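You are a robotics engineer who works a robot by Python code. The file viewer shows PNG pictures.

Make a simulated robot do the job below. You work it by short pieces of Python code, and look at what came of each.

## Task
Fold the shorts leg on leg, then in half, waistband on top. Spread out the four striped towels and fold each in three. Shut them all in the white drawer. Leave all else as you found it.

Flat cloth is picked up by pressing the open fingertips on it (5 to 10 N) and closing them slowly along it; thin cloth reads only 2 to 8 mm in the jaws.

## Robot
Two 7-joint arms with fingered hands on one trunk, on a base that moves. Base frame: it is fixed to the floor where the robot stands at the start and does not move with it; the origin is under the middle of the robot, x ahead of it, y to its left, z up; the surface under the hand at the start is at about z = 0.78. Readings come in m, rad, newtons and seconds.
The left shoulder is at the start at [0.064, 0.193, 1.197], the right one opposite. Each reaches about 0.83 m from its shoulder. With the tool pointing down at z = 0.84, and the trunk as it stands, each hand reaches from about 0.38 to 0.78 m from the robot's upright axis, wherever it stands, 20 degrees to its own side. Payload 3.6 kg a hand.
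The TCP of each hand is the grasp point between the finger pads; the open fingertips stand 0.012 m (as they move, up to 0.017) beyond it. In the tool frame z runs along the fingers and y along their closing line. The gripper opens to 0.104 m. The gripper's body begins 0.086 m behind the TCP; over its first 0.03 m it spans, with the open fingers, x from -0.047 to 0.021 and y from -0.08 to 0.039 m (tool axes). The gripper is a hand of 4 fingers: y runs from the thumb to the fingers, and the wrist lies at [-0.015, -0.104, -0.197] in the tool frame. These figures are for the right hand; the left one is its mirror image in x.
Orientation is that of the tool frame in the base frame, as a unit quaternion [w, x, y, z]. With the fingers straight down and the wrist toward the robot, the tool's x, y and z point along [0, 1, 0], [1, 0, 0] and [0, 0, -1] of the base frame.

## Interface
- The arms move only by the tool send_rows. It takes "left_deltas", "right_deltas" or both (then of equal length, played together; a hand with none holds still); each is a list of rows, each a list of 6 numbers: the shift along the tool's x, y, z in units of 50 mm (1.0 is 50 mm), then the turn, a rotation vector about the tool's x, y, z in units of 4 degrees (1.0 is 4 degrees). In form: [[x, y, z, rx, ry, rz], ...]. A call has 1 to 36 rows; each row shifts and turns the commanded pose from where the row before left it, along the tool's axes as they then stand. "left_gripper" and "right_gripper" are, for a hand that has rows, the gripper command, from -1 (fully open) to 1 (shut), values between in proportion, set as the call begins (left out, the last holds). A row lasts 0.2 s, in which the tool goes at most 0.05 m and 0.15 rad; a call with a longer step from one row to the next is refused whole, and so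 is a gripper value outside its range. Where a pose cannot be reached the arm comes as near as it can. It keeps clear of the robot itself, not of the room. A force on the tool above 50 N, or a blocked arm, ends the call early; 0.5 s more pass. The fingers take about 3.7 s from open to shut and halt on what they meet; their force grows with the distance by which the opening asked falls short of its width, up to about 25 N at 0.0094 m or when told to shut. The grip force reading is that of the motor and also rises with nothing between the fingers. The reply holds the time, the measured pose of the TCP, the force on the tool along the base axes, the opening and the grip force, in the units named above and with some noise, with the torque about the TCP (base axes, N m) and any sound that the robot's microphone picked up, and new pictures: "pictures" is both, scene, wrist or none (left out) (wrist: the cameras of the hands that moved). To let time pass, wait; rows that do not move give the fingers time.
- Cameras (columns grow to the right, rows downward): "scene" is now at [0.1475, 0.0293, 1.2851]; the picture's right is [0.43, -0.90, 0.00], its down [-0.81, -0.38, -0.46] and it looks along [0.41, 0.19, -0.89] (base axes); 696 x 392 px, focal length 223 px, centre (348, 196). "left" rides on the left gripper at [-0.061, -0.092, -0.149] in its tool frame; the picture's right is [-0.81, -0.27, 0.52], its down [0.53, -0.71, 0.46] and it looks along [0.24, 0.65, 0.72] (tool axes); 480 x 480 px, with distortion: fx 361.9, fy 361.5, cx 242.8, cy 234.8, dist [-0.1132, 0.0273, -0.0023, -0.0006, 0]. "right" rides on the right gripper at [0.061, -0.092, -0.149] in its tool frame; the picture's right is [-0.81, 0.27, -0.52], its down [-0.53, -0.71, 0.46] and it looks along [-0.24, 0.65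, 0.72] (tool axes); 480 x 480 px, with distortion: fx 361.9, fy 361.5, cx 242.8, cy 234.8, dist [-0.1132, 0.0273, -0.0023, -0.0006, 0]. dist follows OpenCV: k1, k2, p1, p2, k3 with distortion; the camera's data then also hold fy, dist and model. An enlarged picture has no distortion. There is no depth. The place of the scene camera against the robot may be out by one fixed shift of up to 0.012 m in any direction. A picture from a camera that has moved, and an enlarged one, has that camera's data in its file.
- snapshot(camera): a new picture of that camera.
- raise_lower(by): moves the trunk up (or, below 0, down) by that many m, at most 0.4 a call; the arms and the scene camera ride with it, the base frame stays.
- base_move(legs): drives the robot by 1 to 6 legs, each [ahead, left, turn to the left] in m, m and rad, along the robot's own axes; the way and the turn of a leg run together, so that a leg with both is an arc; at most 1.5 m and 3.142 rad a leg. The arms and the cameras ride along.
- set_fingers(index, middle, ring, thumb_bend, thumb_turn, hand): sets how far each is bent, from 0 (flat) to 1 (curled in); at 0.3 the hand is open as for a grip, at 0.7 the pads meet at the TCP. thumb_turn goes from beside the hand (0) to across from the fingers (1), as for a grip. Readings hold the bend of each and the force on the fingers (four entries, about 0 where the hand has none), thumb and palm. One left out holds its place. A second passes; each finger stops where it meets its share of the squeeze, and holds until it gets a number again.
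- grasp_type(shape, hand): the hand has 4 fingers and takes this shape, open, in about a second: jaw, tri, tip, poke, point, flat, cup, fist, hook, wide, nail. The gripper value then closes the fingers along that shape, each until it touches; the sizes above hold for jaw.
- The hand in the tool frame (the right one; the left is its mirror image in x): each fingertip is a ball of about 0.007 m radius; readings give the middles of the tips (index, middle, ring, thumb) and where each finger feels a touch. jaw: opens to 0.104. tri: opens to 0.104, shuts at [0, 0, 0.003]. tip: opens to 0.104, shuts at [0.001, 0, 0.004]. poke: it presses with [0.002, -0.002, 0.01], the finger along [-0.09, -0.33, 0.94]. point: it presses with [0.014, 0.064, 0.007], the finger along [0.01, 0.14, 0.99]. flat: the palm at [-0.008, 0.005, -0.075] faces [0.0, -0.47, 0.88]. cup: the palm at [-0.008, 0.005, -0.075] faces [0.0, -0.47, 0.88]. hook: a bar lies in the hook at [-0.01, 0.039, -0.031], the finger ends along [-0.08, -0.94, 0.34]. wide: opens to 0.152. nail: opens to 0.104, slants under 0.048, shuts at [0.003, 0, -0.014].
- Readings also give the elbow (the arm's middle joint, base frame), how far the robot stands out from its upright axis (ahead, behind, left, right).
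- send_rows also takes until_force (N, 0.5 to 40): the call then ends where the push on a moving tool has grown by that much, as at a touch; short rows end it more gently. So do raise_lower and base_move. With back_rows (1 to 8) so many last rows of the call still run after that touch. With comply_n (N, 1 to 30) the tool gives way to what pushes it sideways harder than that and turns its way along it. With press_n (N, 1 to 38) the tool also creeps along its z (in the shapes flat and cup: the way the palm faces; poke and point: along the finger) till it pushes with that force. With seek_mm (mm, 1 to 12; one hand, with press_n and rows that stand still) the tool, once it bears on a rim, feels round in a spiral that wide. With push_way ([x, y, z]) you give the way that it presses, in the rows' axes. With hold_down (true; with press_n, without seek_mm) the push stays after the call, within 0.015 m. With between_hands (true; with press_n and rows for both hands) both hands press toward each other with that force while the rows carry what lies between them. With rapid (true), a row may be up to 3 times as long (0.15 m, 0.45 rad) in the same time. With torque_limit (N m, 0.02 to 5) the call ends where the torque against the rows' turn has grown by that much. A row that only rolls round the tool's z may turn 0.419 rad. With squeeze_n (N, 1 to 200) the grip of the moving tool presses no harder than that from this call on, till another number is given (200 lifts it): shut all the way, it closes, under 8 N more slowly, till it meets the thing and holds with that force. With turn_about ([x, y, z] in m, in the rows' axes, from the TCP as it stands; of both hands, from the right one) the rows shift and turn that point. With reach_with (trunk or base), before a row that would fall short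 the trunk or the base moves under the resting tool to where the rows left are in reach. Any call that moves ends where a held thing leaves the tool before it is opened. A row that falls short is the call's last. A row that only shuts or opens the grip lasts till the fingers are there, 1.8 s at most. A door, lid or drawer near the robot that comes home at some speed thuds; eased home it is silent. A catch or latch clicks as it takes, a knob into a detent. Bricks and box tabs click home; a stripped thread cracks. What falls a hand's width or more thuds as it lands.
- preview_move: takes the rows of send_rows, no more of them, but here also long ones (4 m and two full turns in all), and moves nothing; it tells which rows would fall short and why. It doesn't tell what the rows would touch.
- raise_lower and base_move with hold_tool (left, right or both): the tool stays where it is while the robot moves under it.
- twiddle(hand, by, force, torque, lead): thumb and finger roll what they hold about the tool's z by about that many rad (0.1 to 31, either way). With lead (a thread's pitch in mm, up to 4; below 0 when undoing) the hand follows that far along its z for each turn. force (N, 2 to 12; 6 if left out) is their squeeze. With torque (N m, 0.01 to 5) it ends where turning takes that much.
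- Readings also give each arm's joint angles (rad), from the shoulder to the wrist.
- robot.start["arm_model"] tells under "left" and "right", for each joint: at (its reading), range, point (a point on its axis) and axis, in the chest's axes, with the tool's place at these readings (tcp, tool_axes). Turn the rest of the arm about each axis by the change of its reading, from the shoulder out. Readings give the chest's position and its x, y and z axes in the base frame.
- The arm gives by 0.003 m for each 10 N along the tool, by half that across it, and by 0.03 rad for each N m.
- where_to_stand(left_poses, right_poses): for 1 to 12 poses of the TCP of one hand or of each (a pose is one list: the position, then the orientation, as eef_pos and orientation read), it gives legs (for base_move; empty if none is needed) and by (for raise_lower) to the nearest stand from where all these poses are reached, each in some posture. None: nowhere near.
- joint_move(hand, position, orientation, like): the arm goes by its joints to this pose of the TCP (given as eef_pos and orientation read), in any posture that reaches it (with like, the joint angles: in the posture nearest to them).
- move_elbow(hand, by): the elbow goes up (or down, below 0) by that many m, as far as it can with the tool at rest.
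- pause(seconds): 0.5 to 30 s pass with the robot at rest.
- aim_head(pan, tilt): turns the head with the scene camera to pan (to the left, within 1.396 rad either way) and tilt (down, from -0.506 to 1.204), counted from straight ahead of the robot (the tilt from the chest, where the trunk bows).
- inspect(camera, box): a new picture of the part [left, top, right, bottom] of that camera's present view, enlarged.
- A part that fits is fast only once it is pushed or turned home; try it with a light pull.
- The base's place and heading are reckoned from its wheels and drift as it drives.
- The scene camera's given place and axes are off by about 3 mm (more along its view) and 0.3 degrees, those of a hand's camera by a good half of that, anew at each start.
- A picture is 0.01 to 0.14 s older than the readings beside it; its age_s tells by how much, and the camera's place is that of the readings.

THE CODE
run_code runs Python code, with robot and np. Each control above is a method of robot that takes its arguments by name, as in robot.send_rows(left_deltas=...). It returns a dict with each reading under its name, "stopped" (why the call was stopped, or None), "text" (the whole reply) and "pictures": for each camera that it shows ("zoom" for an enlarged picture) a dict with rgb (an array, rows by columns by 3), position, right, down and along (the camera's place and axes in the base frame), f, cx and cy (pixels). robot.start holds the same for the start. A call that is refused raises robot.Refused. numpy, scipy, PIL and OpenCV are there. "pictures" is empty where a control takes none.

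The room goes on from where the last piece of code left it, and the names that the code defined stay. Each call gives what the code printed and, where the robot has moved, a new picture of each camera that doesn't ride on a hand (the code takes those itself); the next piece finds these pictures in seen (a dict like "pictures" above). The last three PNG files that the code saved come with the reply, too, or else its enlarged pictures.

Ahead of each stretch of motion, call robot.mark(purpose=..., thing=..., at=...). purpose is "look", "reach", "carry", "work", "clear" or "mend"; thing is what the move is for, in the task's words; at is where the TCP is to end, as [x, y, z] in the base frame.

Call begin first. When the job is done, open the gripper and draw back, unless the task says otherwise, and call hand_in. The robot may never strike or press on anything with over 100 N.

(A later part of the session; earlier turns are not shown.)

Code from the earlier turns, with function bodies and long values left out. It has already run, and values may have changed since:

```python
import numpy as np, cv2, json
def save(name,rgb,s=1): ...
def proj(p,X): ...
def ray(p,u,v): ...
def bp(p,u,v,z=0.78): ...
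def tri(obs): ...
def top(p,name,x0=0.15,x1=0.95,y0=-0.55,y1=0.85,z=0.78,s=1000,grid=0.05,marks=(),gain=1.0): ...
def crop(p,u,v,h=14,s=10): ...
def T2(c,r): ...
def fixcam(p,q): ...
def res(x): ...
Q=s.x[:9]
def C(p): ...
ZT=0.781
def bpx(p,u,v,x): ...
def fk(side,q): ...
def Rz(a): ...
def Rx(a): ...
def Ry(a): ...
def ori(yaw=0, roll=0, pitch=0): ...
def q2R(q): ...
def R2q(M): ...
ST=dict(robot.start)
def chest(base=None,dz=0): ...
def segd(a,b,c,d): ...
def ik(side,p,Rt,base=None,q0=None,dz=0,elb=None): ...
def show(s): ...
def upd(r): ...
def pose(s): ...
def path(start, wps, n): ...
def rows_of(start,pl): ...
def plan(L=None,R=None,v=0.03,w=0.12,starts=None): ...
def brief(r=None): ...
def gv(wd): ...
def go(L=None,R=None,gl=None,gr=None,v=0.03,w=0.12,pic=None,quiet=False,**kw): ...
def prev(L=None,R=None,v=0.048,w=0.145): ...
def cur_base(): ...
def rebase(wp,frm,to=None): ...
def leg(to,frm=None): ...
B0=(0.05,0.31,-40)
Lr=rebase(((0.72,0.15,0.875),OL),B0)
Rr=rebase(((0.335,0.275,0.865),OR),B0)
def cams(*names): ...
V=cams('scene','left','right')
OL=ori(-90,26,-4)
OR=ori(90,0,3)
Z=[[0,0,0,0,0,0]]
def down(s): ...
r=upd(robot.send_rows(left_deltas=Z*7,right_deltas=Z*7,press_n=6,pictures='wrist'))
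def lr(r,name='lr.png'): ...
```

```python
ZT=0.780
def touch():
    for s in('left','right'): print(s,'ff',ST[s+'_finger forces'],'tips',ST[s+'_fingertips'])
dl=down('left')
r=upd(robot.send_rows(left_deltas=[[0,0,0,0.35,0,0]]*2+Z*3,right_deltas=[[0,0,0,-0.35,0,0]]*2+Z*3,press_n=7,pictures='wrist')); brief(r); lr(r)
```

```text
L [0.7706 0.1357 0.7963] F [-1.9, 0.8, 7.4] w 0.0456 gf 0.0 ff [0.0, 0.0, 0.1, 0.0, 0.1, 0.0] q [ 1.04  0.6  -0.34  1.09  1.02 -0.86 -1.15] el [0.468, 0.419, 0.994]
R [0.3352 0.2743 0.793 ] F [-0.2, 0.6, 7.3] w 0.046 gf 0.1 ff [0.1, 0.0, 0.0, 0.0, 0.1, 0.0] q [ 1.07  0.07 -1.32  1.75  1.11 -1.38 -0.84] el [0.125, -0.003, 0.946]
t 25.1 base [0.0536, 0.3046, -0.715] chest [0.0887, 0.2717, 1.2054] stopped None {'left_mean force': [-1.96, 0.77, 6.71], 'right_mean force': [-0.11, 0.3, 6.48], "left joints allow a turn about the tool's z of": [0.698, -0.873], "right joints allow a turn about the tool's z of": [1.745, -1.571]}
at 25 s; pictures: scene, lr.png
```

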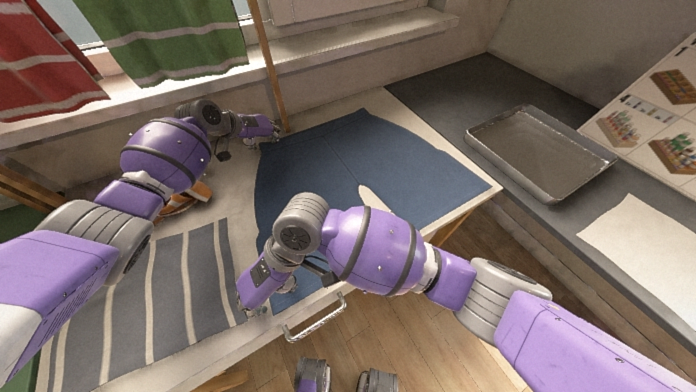

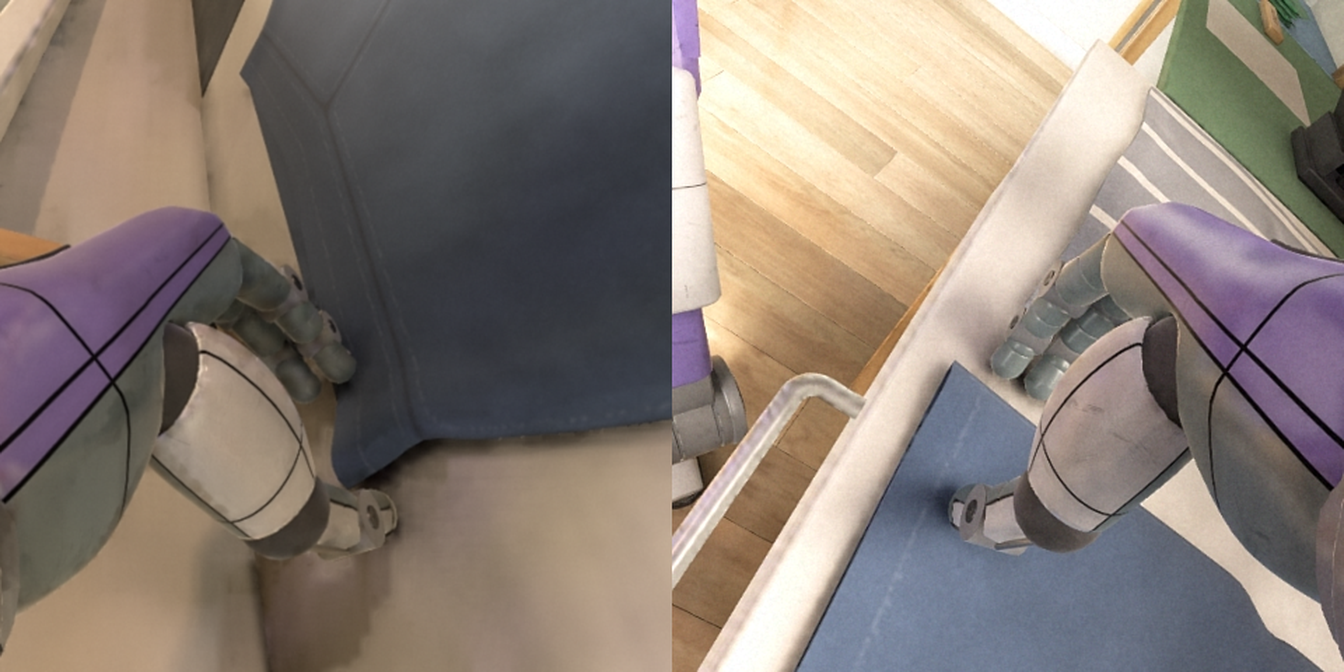

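```python
robot.mark(purpose='work',thing='shorts, pinch the side seam',at=[0.77,0.136,0.796])
r=upd(robot.send_rows(left_deltas=Z*10,right_deltas=Z*10,left_gripper=1,right_gripper=1,press_n=7,pictures='wrist')); brief(r); lr(r); touch()
```

```text
L [0.7709 0.1355 0.7957] F [-1.3, 1.5, 6.0] w 0.0012 gf 25.2 ff [0.1, 0.0, 0.0, 0.1, 0.0, 0.0] q [ 1.04  0.6  -0.35  1.09  1.02 -0.86 -1.15] el [0.468, 0.419, 0.994]
R [0.3357 0.2736 0.7929] F [1.1, -2.9, 7.4] w 0.0 gf 25.2 ff [0.0, 0.0, 0.0, 0.1, 0.0, 0.0] q [ 1.07  0.07 -1.32  1.75  1.11 -1.37 -0.84] el [0.124, -0.004, 0.946]
t 29.6 base [0.0536, 0.3046, -0.715] chest [0.0888, 0.2714, 1.2053] stopped None {'left_mean force': [-1.54, 1.12, 6.97], 'right_mean force': [1.33, -2.77, 7.18], "left joints allow a turn about the tool's z of": [0.698, -0.873], "right joints allow a turn about the tool's z of": [1.745, -1.571]}
left ff [0.1, 0.0, 0.0, 0.1, 0.0, 0.0] tips [[-0.006, 0.0226, 0.0044], [0.0101, -0.0097, -0.0014], [0.0278, 0.0065, 0.0009], [-0.0032, 0.0069, -0.0003]]
right ff [0.0, 0.0, 0.0, 0.1, 0.0, 0.0] tips [[0.0072, -0.002, 0.0021], [-0.01, -0.0023, 0.003], [-0.0266, 0.0001, 0.0013], [-0.0008, -0.0162, 0.0024]]
at 30 s; pictures: scene, lr.png
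```

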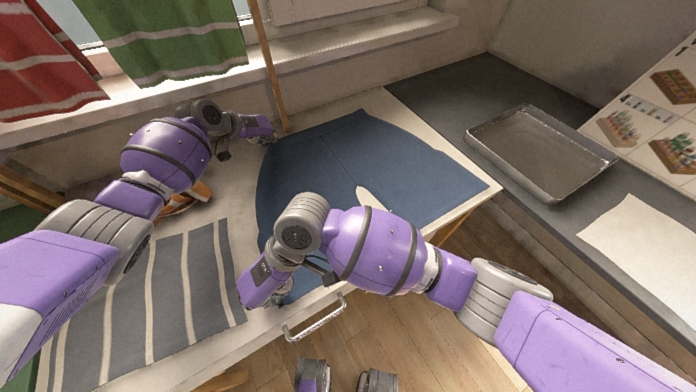

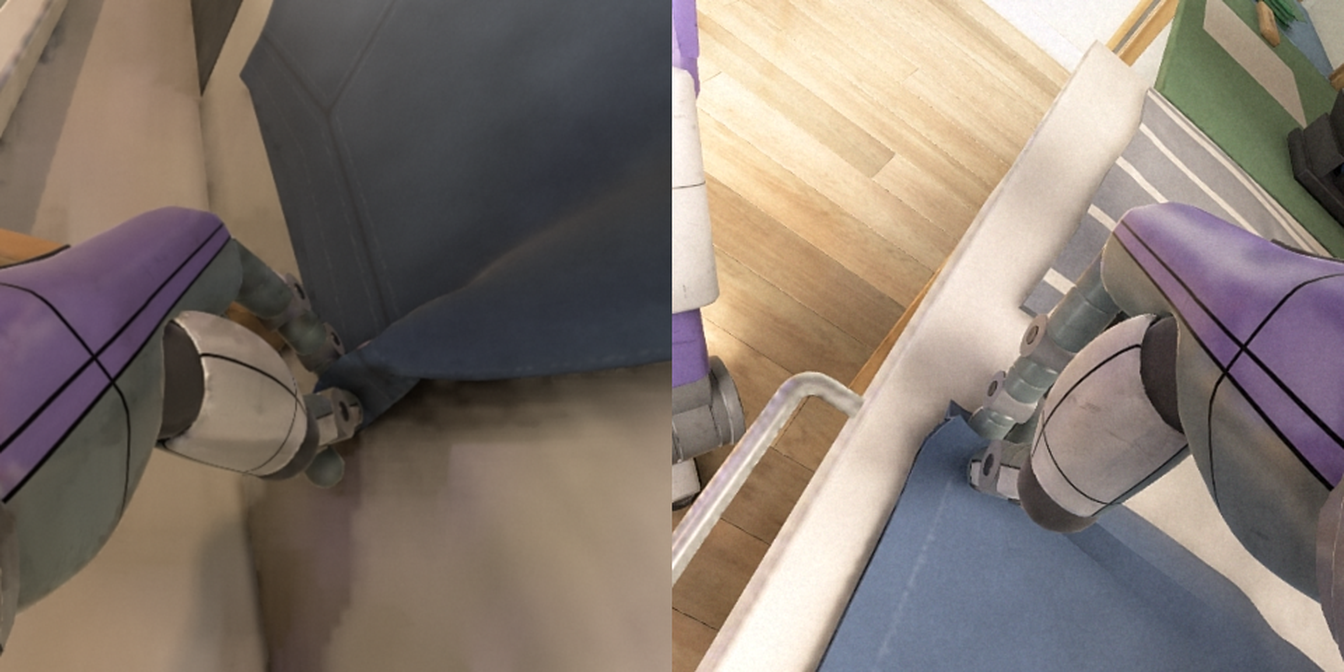

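```python
robot.mark(purpose='work',thing='shorts, fold leg on leg',at=[0.745,0.085,0.885])
OL=ori(-90,26,-1); OR=ori(90,0,0)
r=go(L=[((0.765,0.128,0.825),OL),((0.742,0.085,0.885),OL)],R=[((0.335,0.255,0.85),OR),((0.322,0.115,0.99),OR)],v=[0.015,0.028],pic='wrist'); lr(r); touch()
```

```text
L [0.7423 0.0848 0.8806] F [0.5, 0.6, 0.0] w 0.0008 gf 25.0 ff [0.1, 0.0, 0.0, 0.0, 0.0, 0.0] q [ 1.14  0.58 -0.4   1.33  0.85 -1.07 -0.84] el [0.481, 0.403, 1.009]
R [0.3231 0.1142 0.9872] F [0.6, -0.2, -0.7] w 0.0 gf 24.8 ff [0.0, 0.0, 0.0, 0.0, 0.1, 0.1] q [ 1.42  0.34 -0.93  1.99  1.67 -1.69 -0.76] el [0.121, -0.117, 1.042]
t 32.9 base [0.0536, 0.3046, -0.715] chest [0.0899, 0.2713, 1.2053] stopped None {"left joints allow a turn about the tool's z of": [1.047, -2.967], "right joints allow a turn about the tool's z of": [3.142, -2.618]}
  OFF left [ 0.0003 -0.0002 -0.0044] 0.5
left ff [0.1, 0.0, 0.0, 0.0, 0.0, 0.0] tips [[-0.006, 0.0226, 0.0044], [0.0101, -0.0097, -0.0014], [0.0278, 0.0065, 0.0009], [-0.0028, 0.0084, -0.0021]]
right ff [0.0, 0.0, 0.0, 0.0, 0.1, 0.1] tips [[0.0058, -0.0015, 0.0032], [-0.01, -0.0023, 0.003], [-0.0266, 0.0001, 0.0013], [-0.0003, -0.015, 0.0018]]
at 33 s; pictures: scene, lr.png
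```

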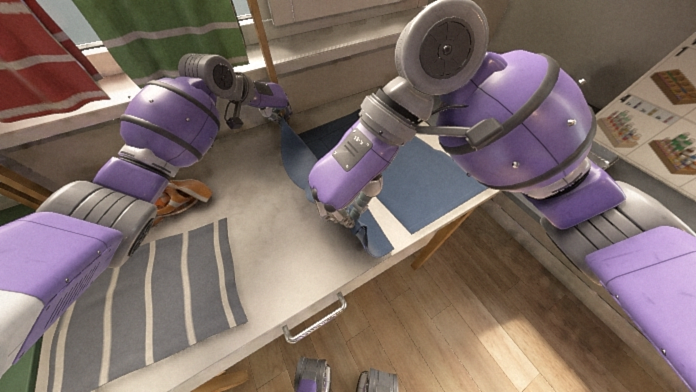

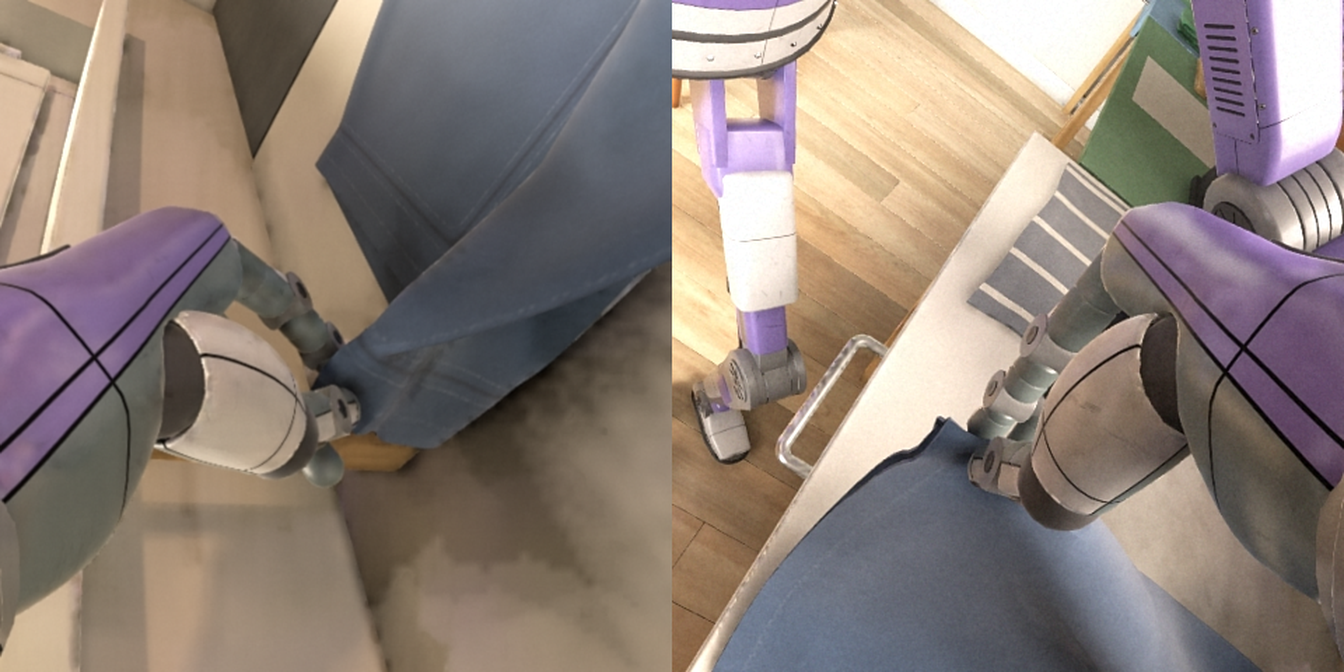

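```python
robot.mark(purpose='work',thing='shorts, fold leg on leg',at=[0.735,-0.165,0.88])
b=cur_base()
r=upd(robot.base_move(legs=[leg((b[0]-0.008,b[1]-0.25,b[2]))])); brief(r)
V=cams('scene','left','right')
def lrv(V,name='lr.png'): save(name,np.hstack([V['left']['rgb'],V['right']['rgb']]),1.4)
lrv(V); top(V['scene'],'t.png',z=ZT+0.003,y1=0.45); top(V['left'],'t1.png',x0=0.45,x1=0.85,y0=-0.45,y1=0.1,z=ZT+0.004,s=2000,gain=1.3)
```

```text
L [ 0.7346 -0.1647  0.8806] F [0.5, 0.2, -0.3] w 0.0008 gf 24.8 ff [0.0, 0.0, 0.0, 0.0, 0.0, 0.1] q [ 1.14  0.59 -0.4   1.33  0.85 -1.07 -0.84] el [0.474, 0.154, 1.009]
R [ 0.315  -0.1338  0.9867] F [0.7, 0.2, -0.3] w 0.0 gf 24.8 ff [0.1, 0.0, 0.0, 0.0, 0.1, 0.0] q [ 1.42  0.34 -0.94  1.99  1.67 -1.69 -0.76] el [0.113, -0.366, 1.041]
t 36.4 base [0.0475, 0.0529, -0.717] chest [0.0827, 0.0236, 1.2053] stopped None {}
at 37 s; pictures: scene, lr.png, t.png, t1.png
```

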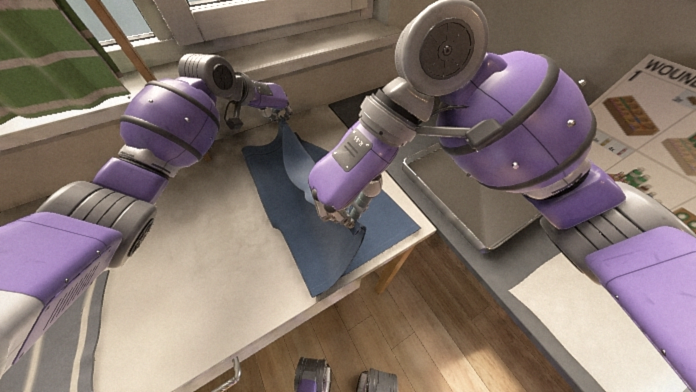

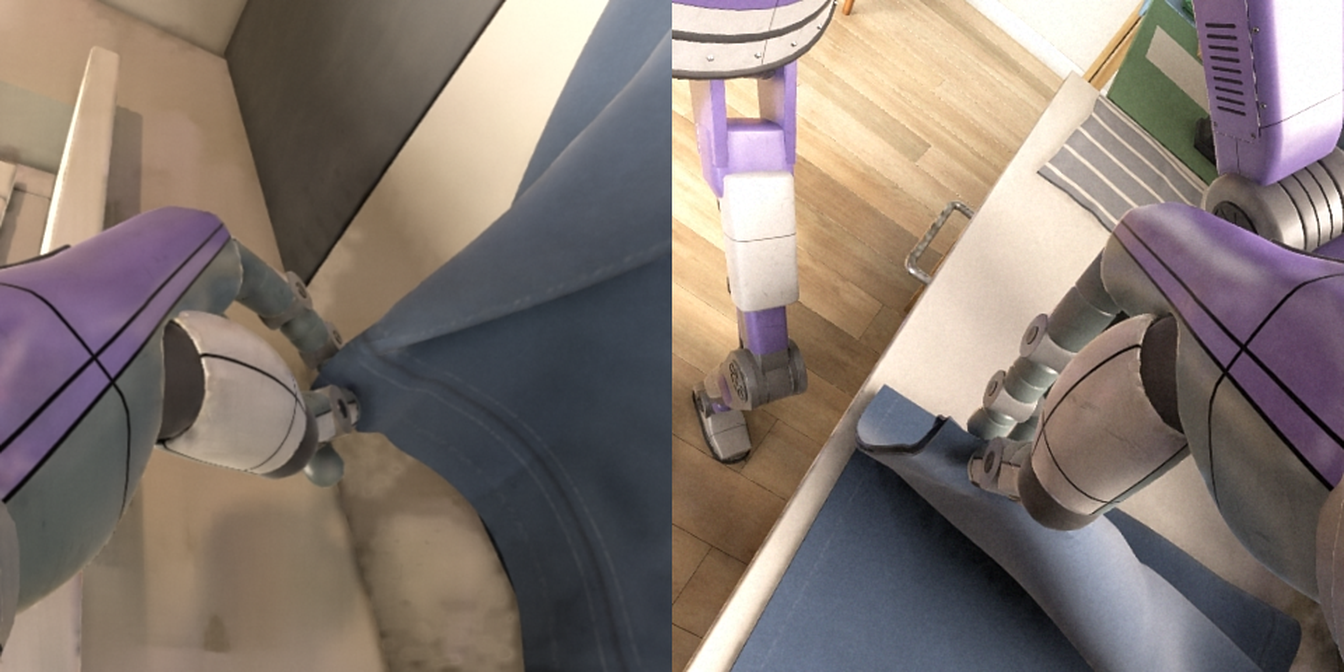

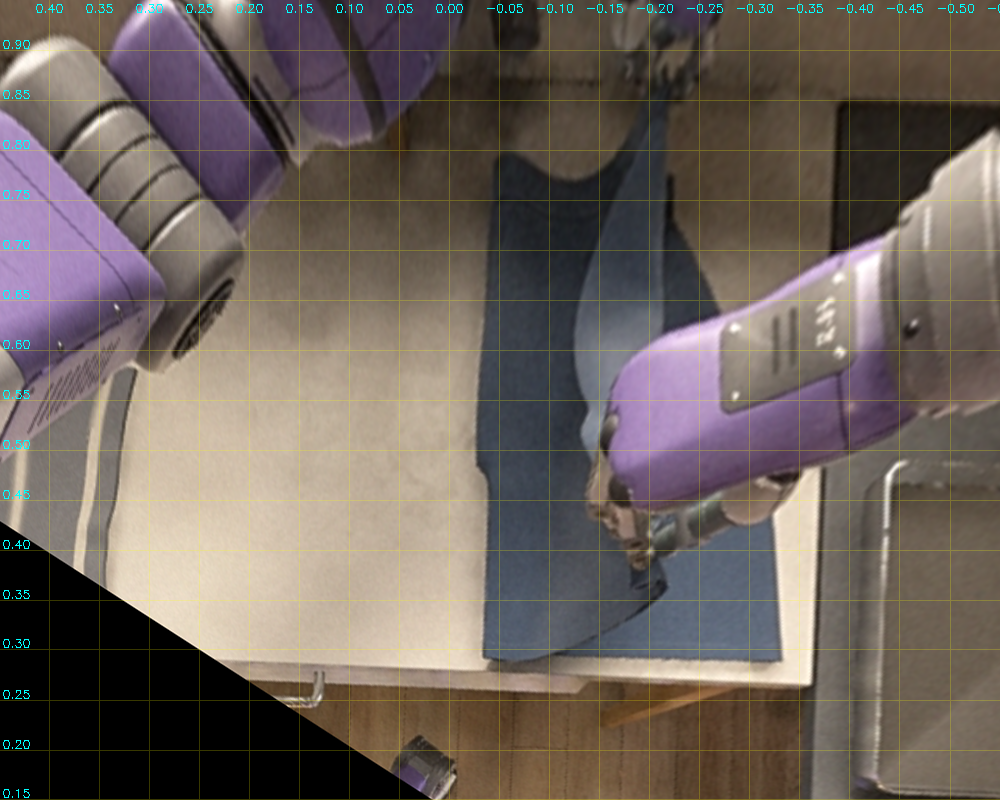

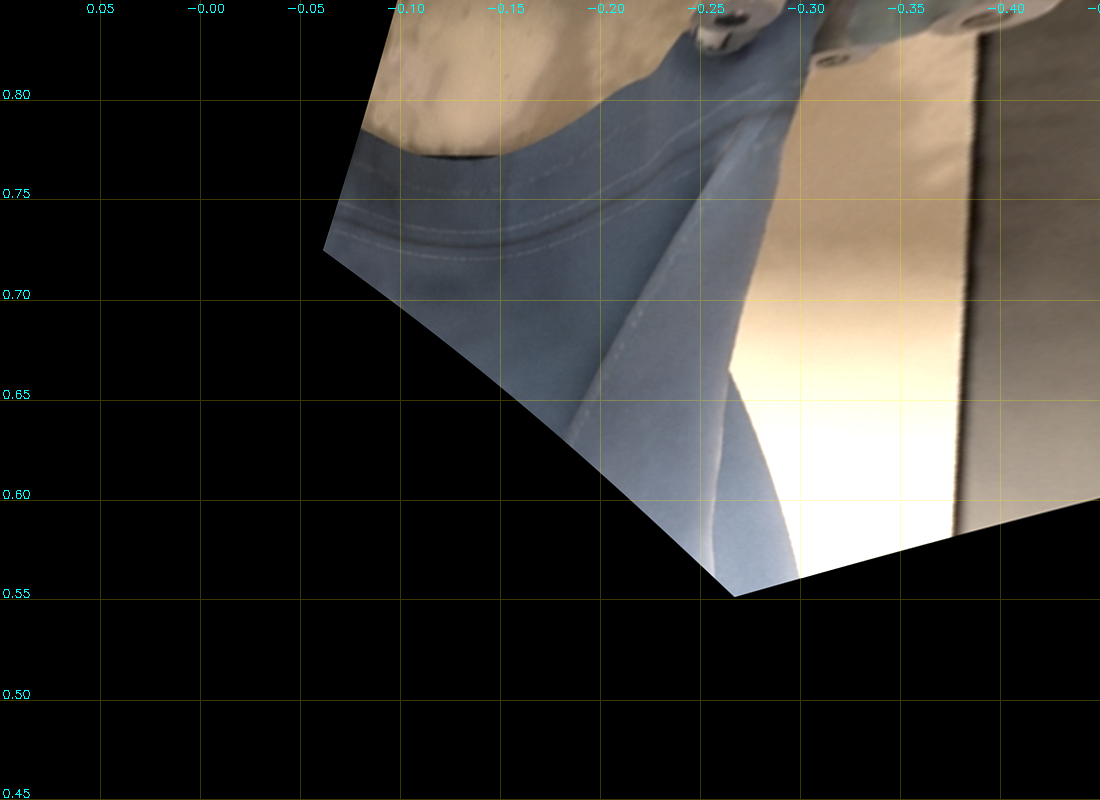

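```python
OL2=ori(-90,32,20); OR2=ori(90,0,-30)
Lw=[((0.745,-0.178,0.855),ori(-90,30,14)),((0.755,-0.187,0.818),OL2)]
Rw=[((0.316,-0.235,0.90),ori(90,0,-22)),((0.316,-0.292,0.818),OR2)]
for a,c in zip(Lw,Rw): print(show(ik('left',*a,q0=ST['left_joint angles'])),'|',show(ik('right',*c,q0=ST['right_joint angles'])))
r=prev(Lw,Rw)
if 'every row is in reach' in r['text']:
    robot.mark(purpose='work',thing='shorts, fold leg on leg',at=[0.755,-0.187,0.818])
    r=go(L=Lw,R=Rw,v=0.022,pic='both'); lr(r); top(C(r['pictures']['scene']),'t.png',z=ZT+0.008,y1=0.25,s=1300)
```

```text
err 0.000 q [ 1.26  0.47 -0.55  1.18  0.53 -1.14 -0.67] el [0.48 0.1  1.02] wr [ 0.65 -0.12  1.05] | err 0.000 q [ 1.21  0.48 -0.8   1.51  1.89 -1.72 -1.42] el [ 0.05 -0.37  1.  ] wr [ 0.33 -0.41  1.04]
err 0.000 q [ 1.32  0.36 -0.61  0.95  0.39 -1.06 -0.64] el [0.47 0.07 1.02] wr [ 0.65 -0.16  1.01] | err 0.000 q [ 1.25  0.38 -0.84  0.91  1.89 -1.86 -1.89] el [ 0.08 -0.35  1.  ] wr [ 0.33 -0.48  0.94]
every row is in reach
left fingertips at the last pose, as now bent (base frame): [[0.755, -0.207, 0.805], [0.761, -0.178, 0.827], [0.78, -0.193, 0.83], [0.753, -0.196, 0.816]]
right fingertips at the last pose, as now bent (base frame): [[0.31, -0.293, 0.814], [0.326, -0.293, 0.814], [0.343, -0.292, 0.817], [0.317, -0.305, 0.809]]
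L [ 0.7552 -0.188   0.818 ] F [-0.4, -0.3, 0.0] w 0.0008 gf 25.3 ff [0.0, 0.0, 0.1, 0.1, 0.0, 0.1] q [ 1.31  0.36 -0.61  0.95  0.39 -1.05 -0.64] el [0.468, 0.068, 1.022]
R [ 0.3164 -0.2927  0.8178] F [0.7, 0.2, -0.2] w 0.0 gf 25.3 ff [0.0, 0.1, 0.0, 0.1, 0.1, 0.0] q [ 1.23  0.37 -0.79  0.92  1.85 -1.86 -1.88] el [0.078, -0.353, 1.0]
t 40.3 base [0.0475, 0.0524, -0.717] chest [0.0827, 0.0225, 1.2053] stopped None {"left joints allow a turn about the tool's z of": [0.524, -1.571], "right joints allow a turn about the tool's z of": [4.538, -1.222]}
at 41 s; pictures: scene, lr.png, t.png
```

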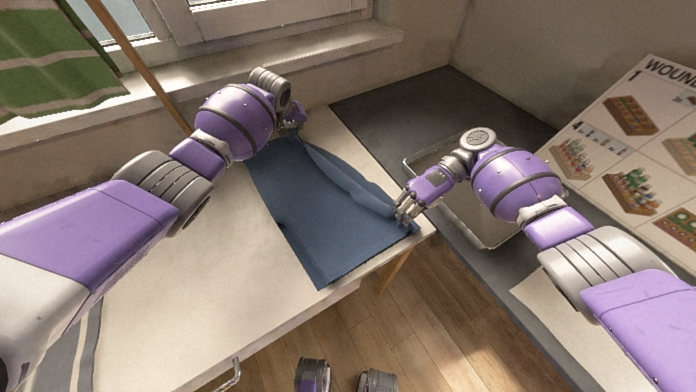

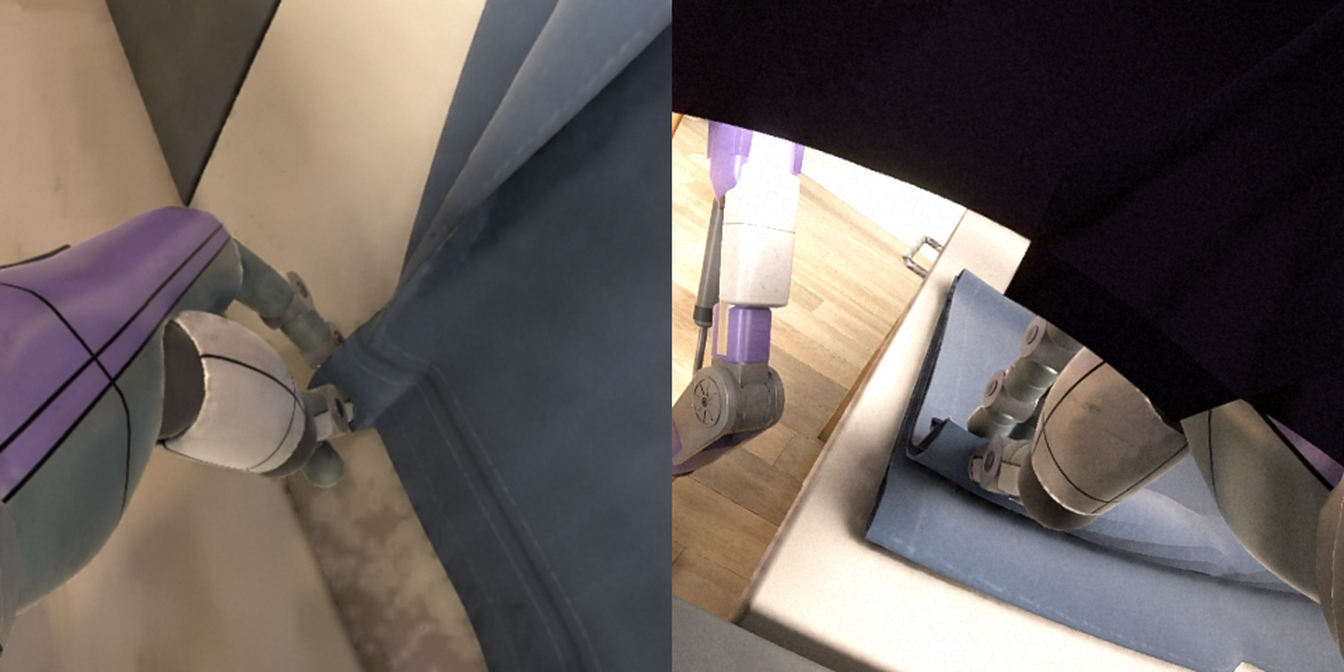

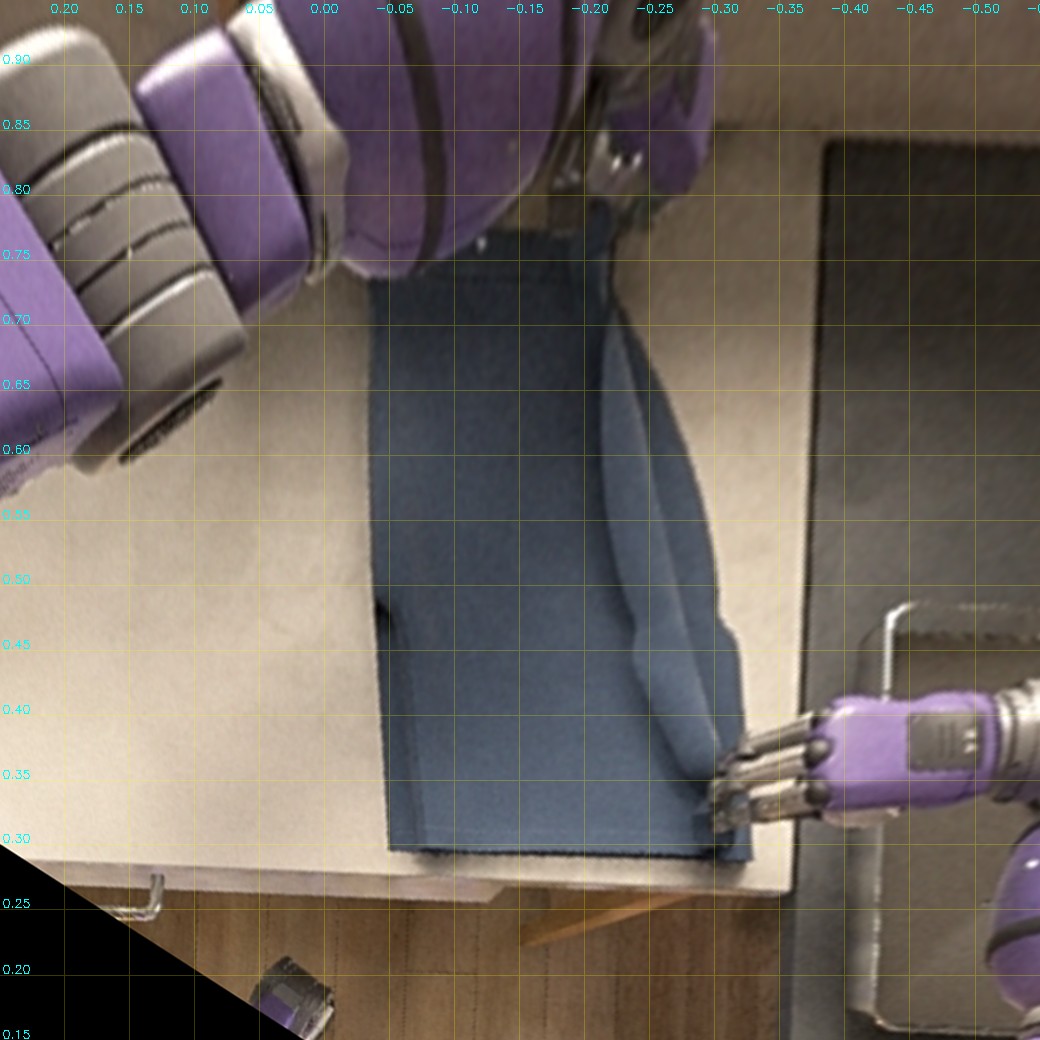

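```python
robot.mark(purpose='clear',thing='shorts, let go of the side seam',at=[0.72,-0.25,0.87])
r=upd(robot.send_rows(left_deltas=Z*2,right_deltas=Z*2,left_gripper=gv(0.03),right_gripper=gv(0.03))); brief(r); touch()
r=go(L=[((0.752,-0.215,0.812),ori(-90,32,8)),((0.745,-0.255,0.816),ori(-90,32,-3)),((0.70,-0.24,0.88),ori(-80,30,-3))],
     R=[((0.318,-0.32,0.812),ori(90,0,-16)),((0.32,-0.362,0.816),ori(88,0,-3)),((0.34,-0.36,0.89),ori(70,0,0))],v=[0.012,0.014,0.03],pic='both'); lr(r); top(C(r['pictures']['scene']),'t.png',z=ZT+0.008,y1=0.25,s=1300)
```

```text
L [ 0.7553 -0.1879  0.818 ] F [-0.1, -0.2, 0.1] w 0.032 gf 0.0 ff [0.1, 0.1, 0.0, 0.1, 0.1, 0.0] q [ 1.31  0.36 -0.61  0.95  0.39 -1.05 -0.64] el [0.468, 0.068, 1.022]
R [ 0.3164 -0.2928  0.8179] F [0.2, 0.0, -0.1] w 0.0304 gf 0.1 ff [0.0, 0.0, 0.0, 0.0, 0.0, 0.1] q [ 1.23  0.37 -0.79  0.92  1.85 -1.86 -1.88] el [0.078, -0.353, 1.0]
t 42.1 base [0.0475, 0.0524, -0.717] chest [0.0828, 0.0225, 1.2053] stopped None {'left_mean force': [-0.2, -0.2, -0.03], 'right_mean force': [0.34, 0.02, -0.07], "left joints allow a turn about the tool's z of": [0.524, -1.571], "right joints allow a turn about the tool's z of": [4.538, -1.222]}
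left ff [0.1, 0.1, 0.0, 0.1, 0.1, 0.0] tips [[-0.0059, 0.0221, 0.0039], [0.0105, 0.0249, 0.0039], [0.028, 0.022, 0.0002], [0.0004, -0.0232, 0.0027]]
right ff [0.0, 0.0, 0.0, 0.0, 0.0, 0.1] tips [[0.0053, 0.0211, 0.0032], [-0.0106, 0.0218, 0.0043], [-0.0268, 0.0216, 0.0001], [0.0001, -0.0228, 0.0029]]
L [ 0.7003 -0.2402  0.8795] F [0.7, 0.1, 0.1] w 0.0316 gf 0.0 ff [0.1, 0.0, 0.0, 0.0, 0.0, 0.0] q [ 1.15  0.39 -0.48  1.38  0.43 -1.05 -0.48] el [0.452, 0.099, 0.99]
R [ 0.3404 -0.3601  0.8898] F [0.3, 0.0, -0.2] w 0.0304 gf 0.0 ff [0.1, 0.0, 0.1, 0.1, 0.1, 0.1] q [ 1.35  0.57 -0.81  1.42  1.6  -1.63 -1.3 ] el [0.042, -0.397, 1.041]
t 45.2 base [0.0475, 0.0524, -0.717] chest [0.0828, 0.0224, 1.2053] stopped None {"left joints allow a turn about the tool's z of": [1.222, -2.269], "right joints allow a turn about the tool's z of": [2.443, -1.92]}
at 45 s; pictures: scene, lr.png, t.png
```

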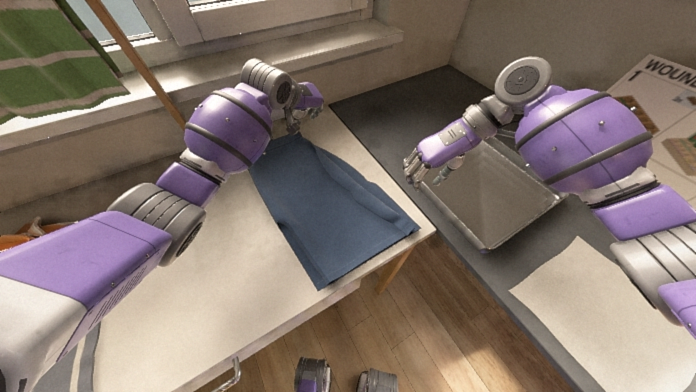

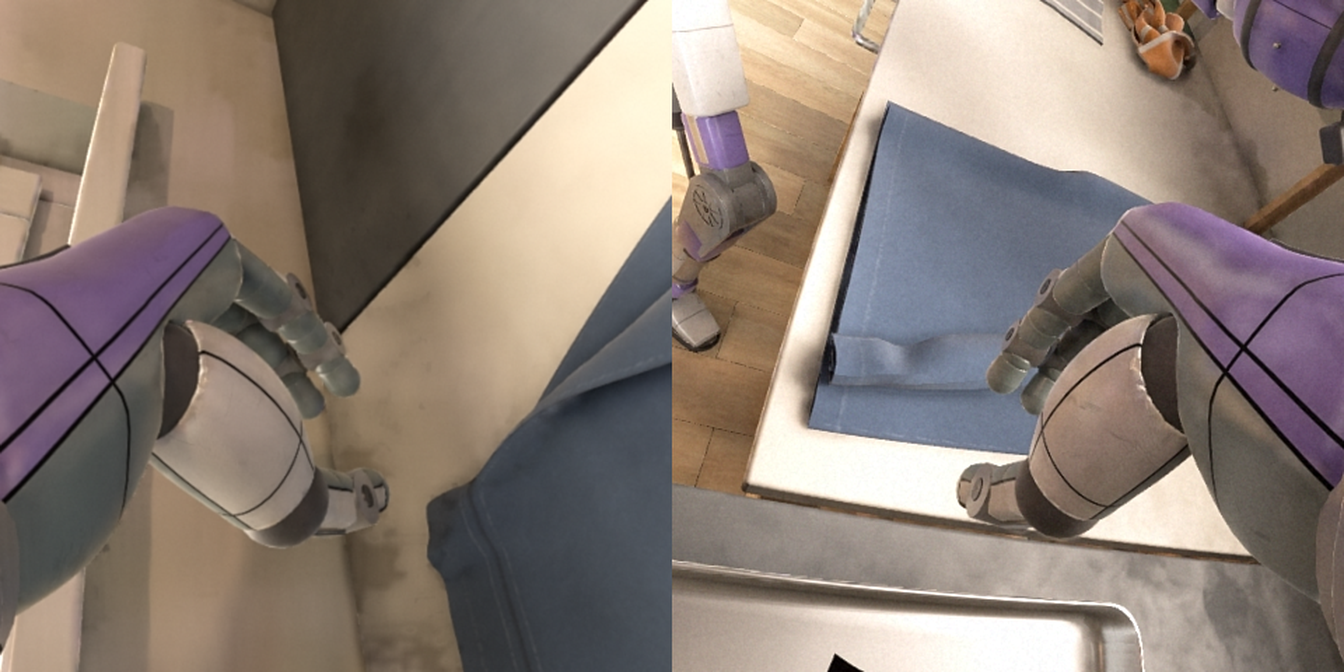

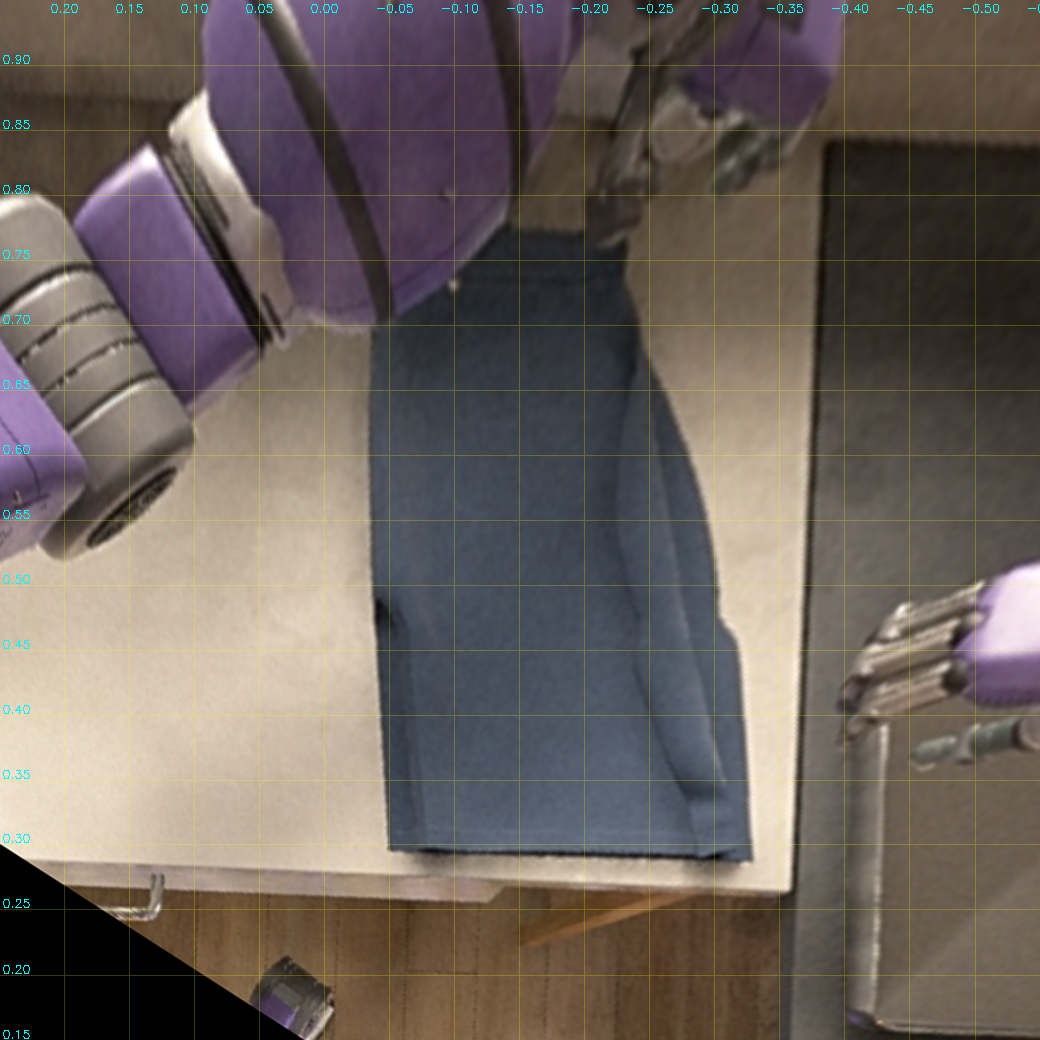

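```python
def zoom(cam,box,name=None,s=1):
    z=robot.inspect(camera=cam,box=[int(b) for b in box])['pictures']['zoom']
    if cam=='scene': z=fixcam(z,Q)
    if name: save(name,z['rgb'],s)
    return z
z1=zoom('right',[80,190,240,330],'z1.png',1.6); z2=zoom('scene',[255,125,435,295],'z2.png',2); z3=zoom('left',[290,130,480,420],'z3.png',1.6)
V=cams('scene','left','right')
print(tri([(V['right'],(836-672)/1.4,333/1.4),(V['scene'],405,231)]))
```

```text
(array([ 0.2947, -0.285 ,  0.7997]), [0.0036, 0.0036])
at 45 s; pictures: z1.png, z2.png, z3.png
```

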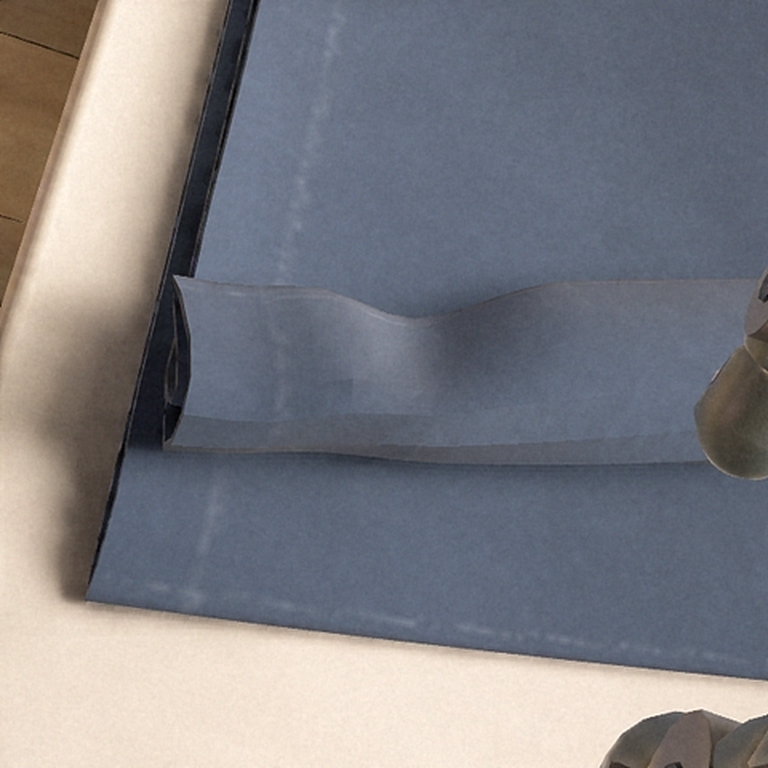

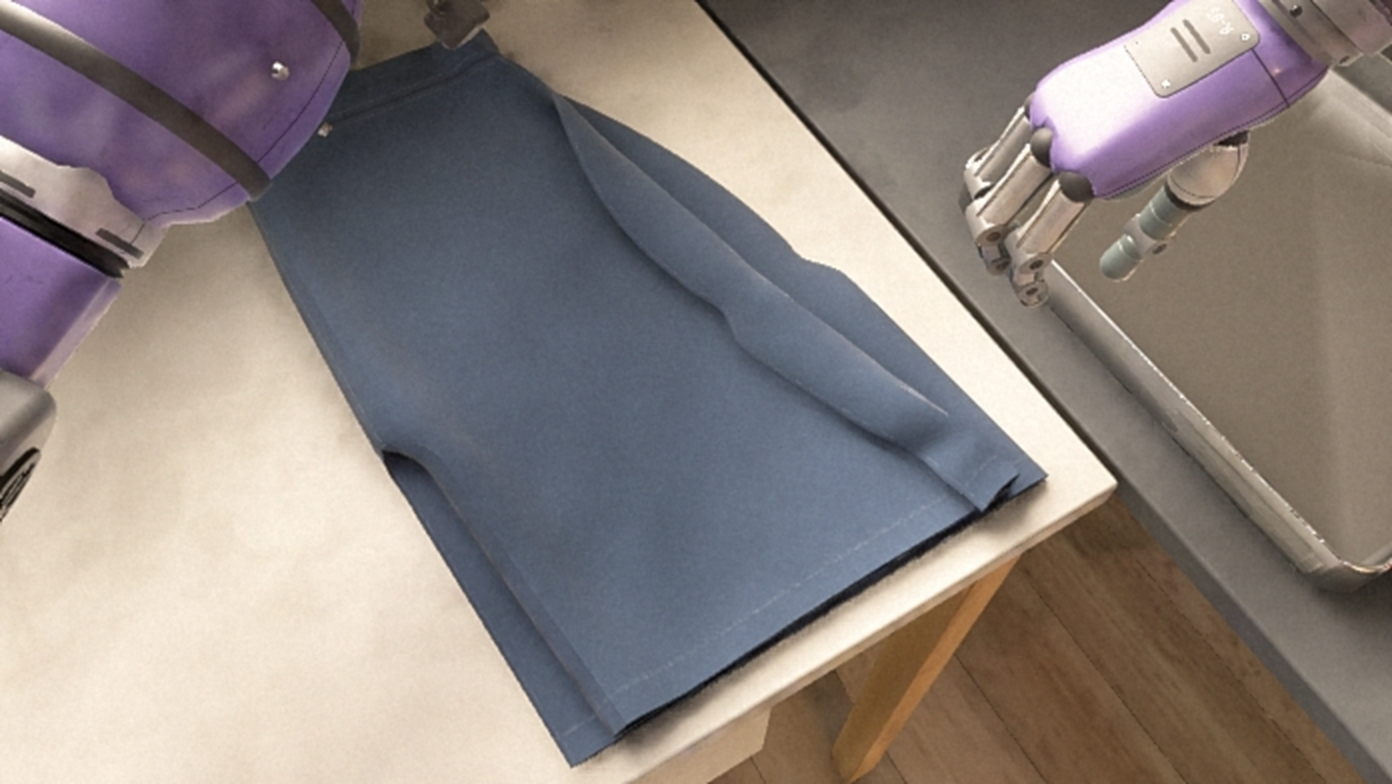

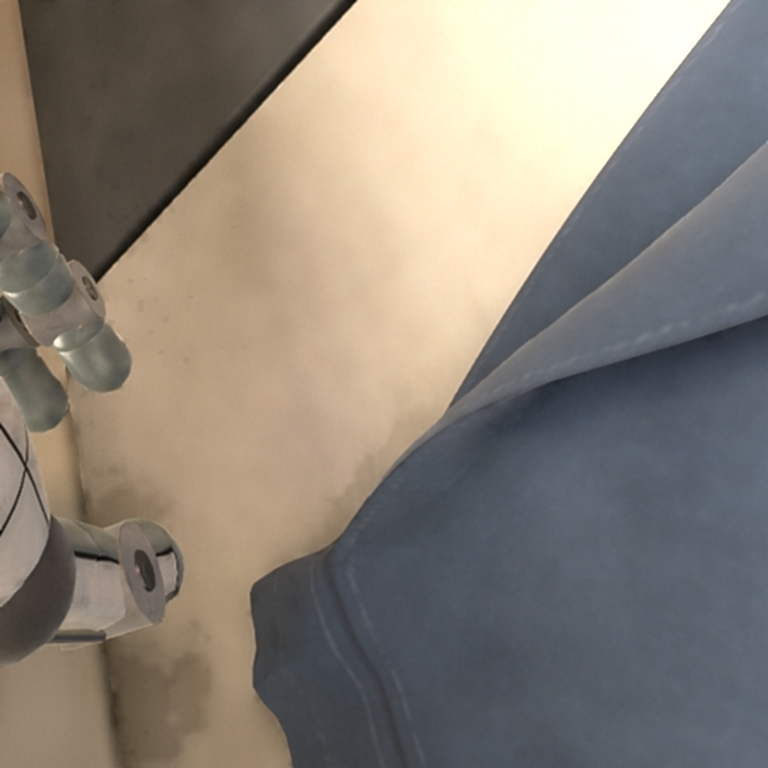

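```python
print(tri([(V['right'],155,73),(z2,620/2,735/2)]), tri([(z1,175/1.6,277/1.6),(z2,983/2,512/2)]), tri([(z1,88/1.6,600/1.6),(z2,1047/2,478/2)]))
Op=ori(50,0,10); tip=np.array([-0.003,0.0375,0.0125])
def at_tip(p,Rm,t): return (np.array(p,float)-Rm@t,Rm)
robot.mark(purpose='mend',thing='shorts, smooth the curled edge',at=[0.59,-0.23,0.80])
r=go(L=[((0.67,-0.08,0.90),ori(-70,20)),((0.64,0.08,0.90),ori(-55,10))],R=[at_tip((0.50,-0.24,0.86),ori(60,0,5),tip),at_tip((0.625,-0.195,0.805),Op,tip)],gr=gv(0.06),v=0.035,quiet=True)
robot.mark(purpose='mend',thing='shorts, smooth the curled edge',at=[0.30,-0.37,0.81])
W=[(0.61,-0.212,0.7885),(0.555,-0.268,0.788),(0.46,-0.30,0.7875),(0.345,-0.328,0.7875),(0.315,-0.34,0.795),(0.32,-0.33,0.86)]
r=go(R=[at_tip(w_,Op,tip) for w_ in W],v=[0.012,0.014,0.016,0.016,0.016,0.03],pic='both'); lr(r); z2=zoom('scene',[255,125,435,295],'z2.png',2)
```

```text
(array([ 0.2936, -0.074 ,  0.7965]), [0.0012, 0.0012]) (array([ 0.2884, -0.2837,  0.7945]), [0.0014, 0.0014]) (array([ 0.2879, -0.3329,  0.7797]), [0.0013, 0.0013])
  OFF left [ 0.0065 -0.0321  0.0008] 4.1
  OFF right [-0.0384 -0.013   0.0198] 3.6
L [0.6466 0.0481 0.9008] F [0.4, -0.1, 0.1] w 0.0316 gf 0.1 ff [0.0, 0.1, 0.1, 0.0, 0.0, 0.1] q [ 0.37  0.86  0.25  2.05  0.83 -1.32 -0.16] el [0.391, 0.328, 0.996]
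R [ 0.5618 -0.2332  0.8425] F [0.0, -0.1, 0.3] w 0.0596 gf 0.1 ff [0.0, 0.1, 0.0, 0.0, 0.0, 0.0] q [ 1.7  -0.32 -1.11  0.22  1.45 -1.21 -1.26] el [0.26, -0.224, 1.12]
t 48.2 base [0.0475, 0.0524, -0.717] chest [0.0828, 0.0225, 1.2055] stopped None {'right hand out of reach, approached as far as the arm can': 'row 1 (row 1: the arm is stretched; short by 0.016 m and 0.017 rad)', "right joints allow a turn about the tool's z of": [0.0, 0.0]}
  OFF right [ 0.2664  0.1215 -0.0363] 3.6
at 48 s; pictures: scene, lr.png, z2.png
```

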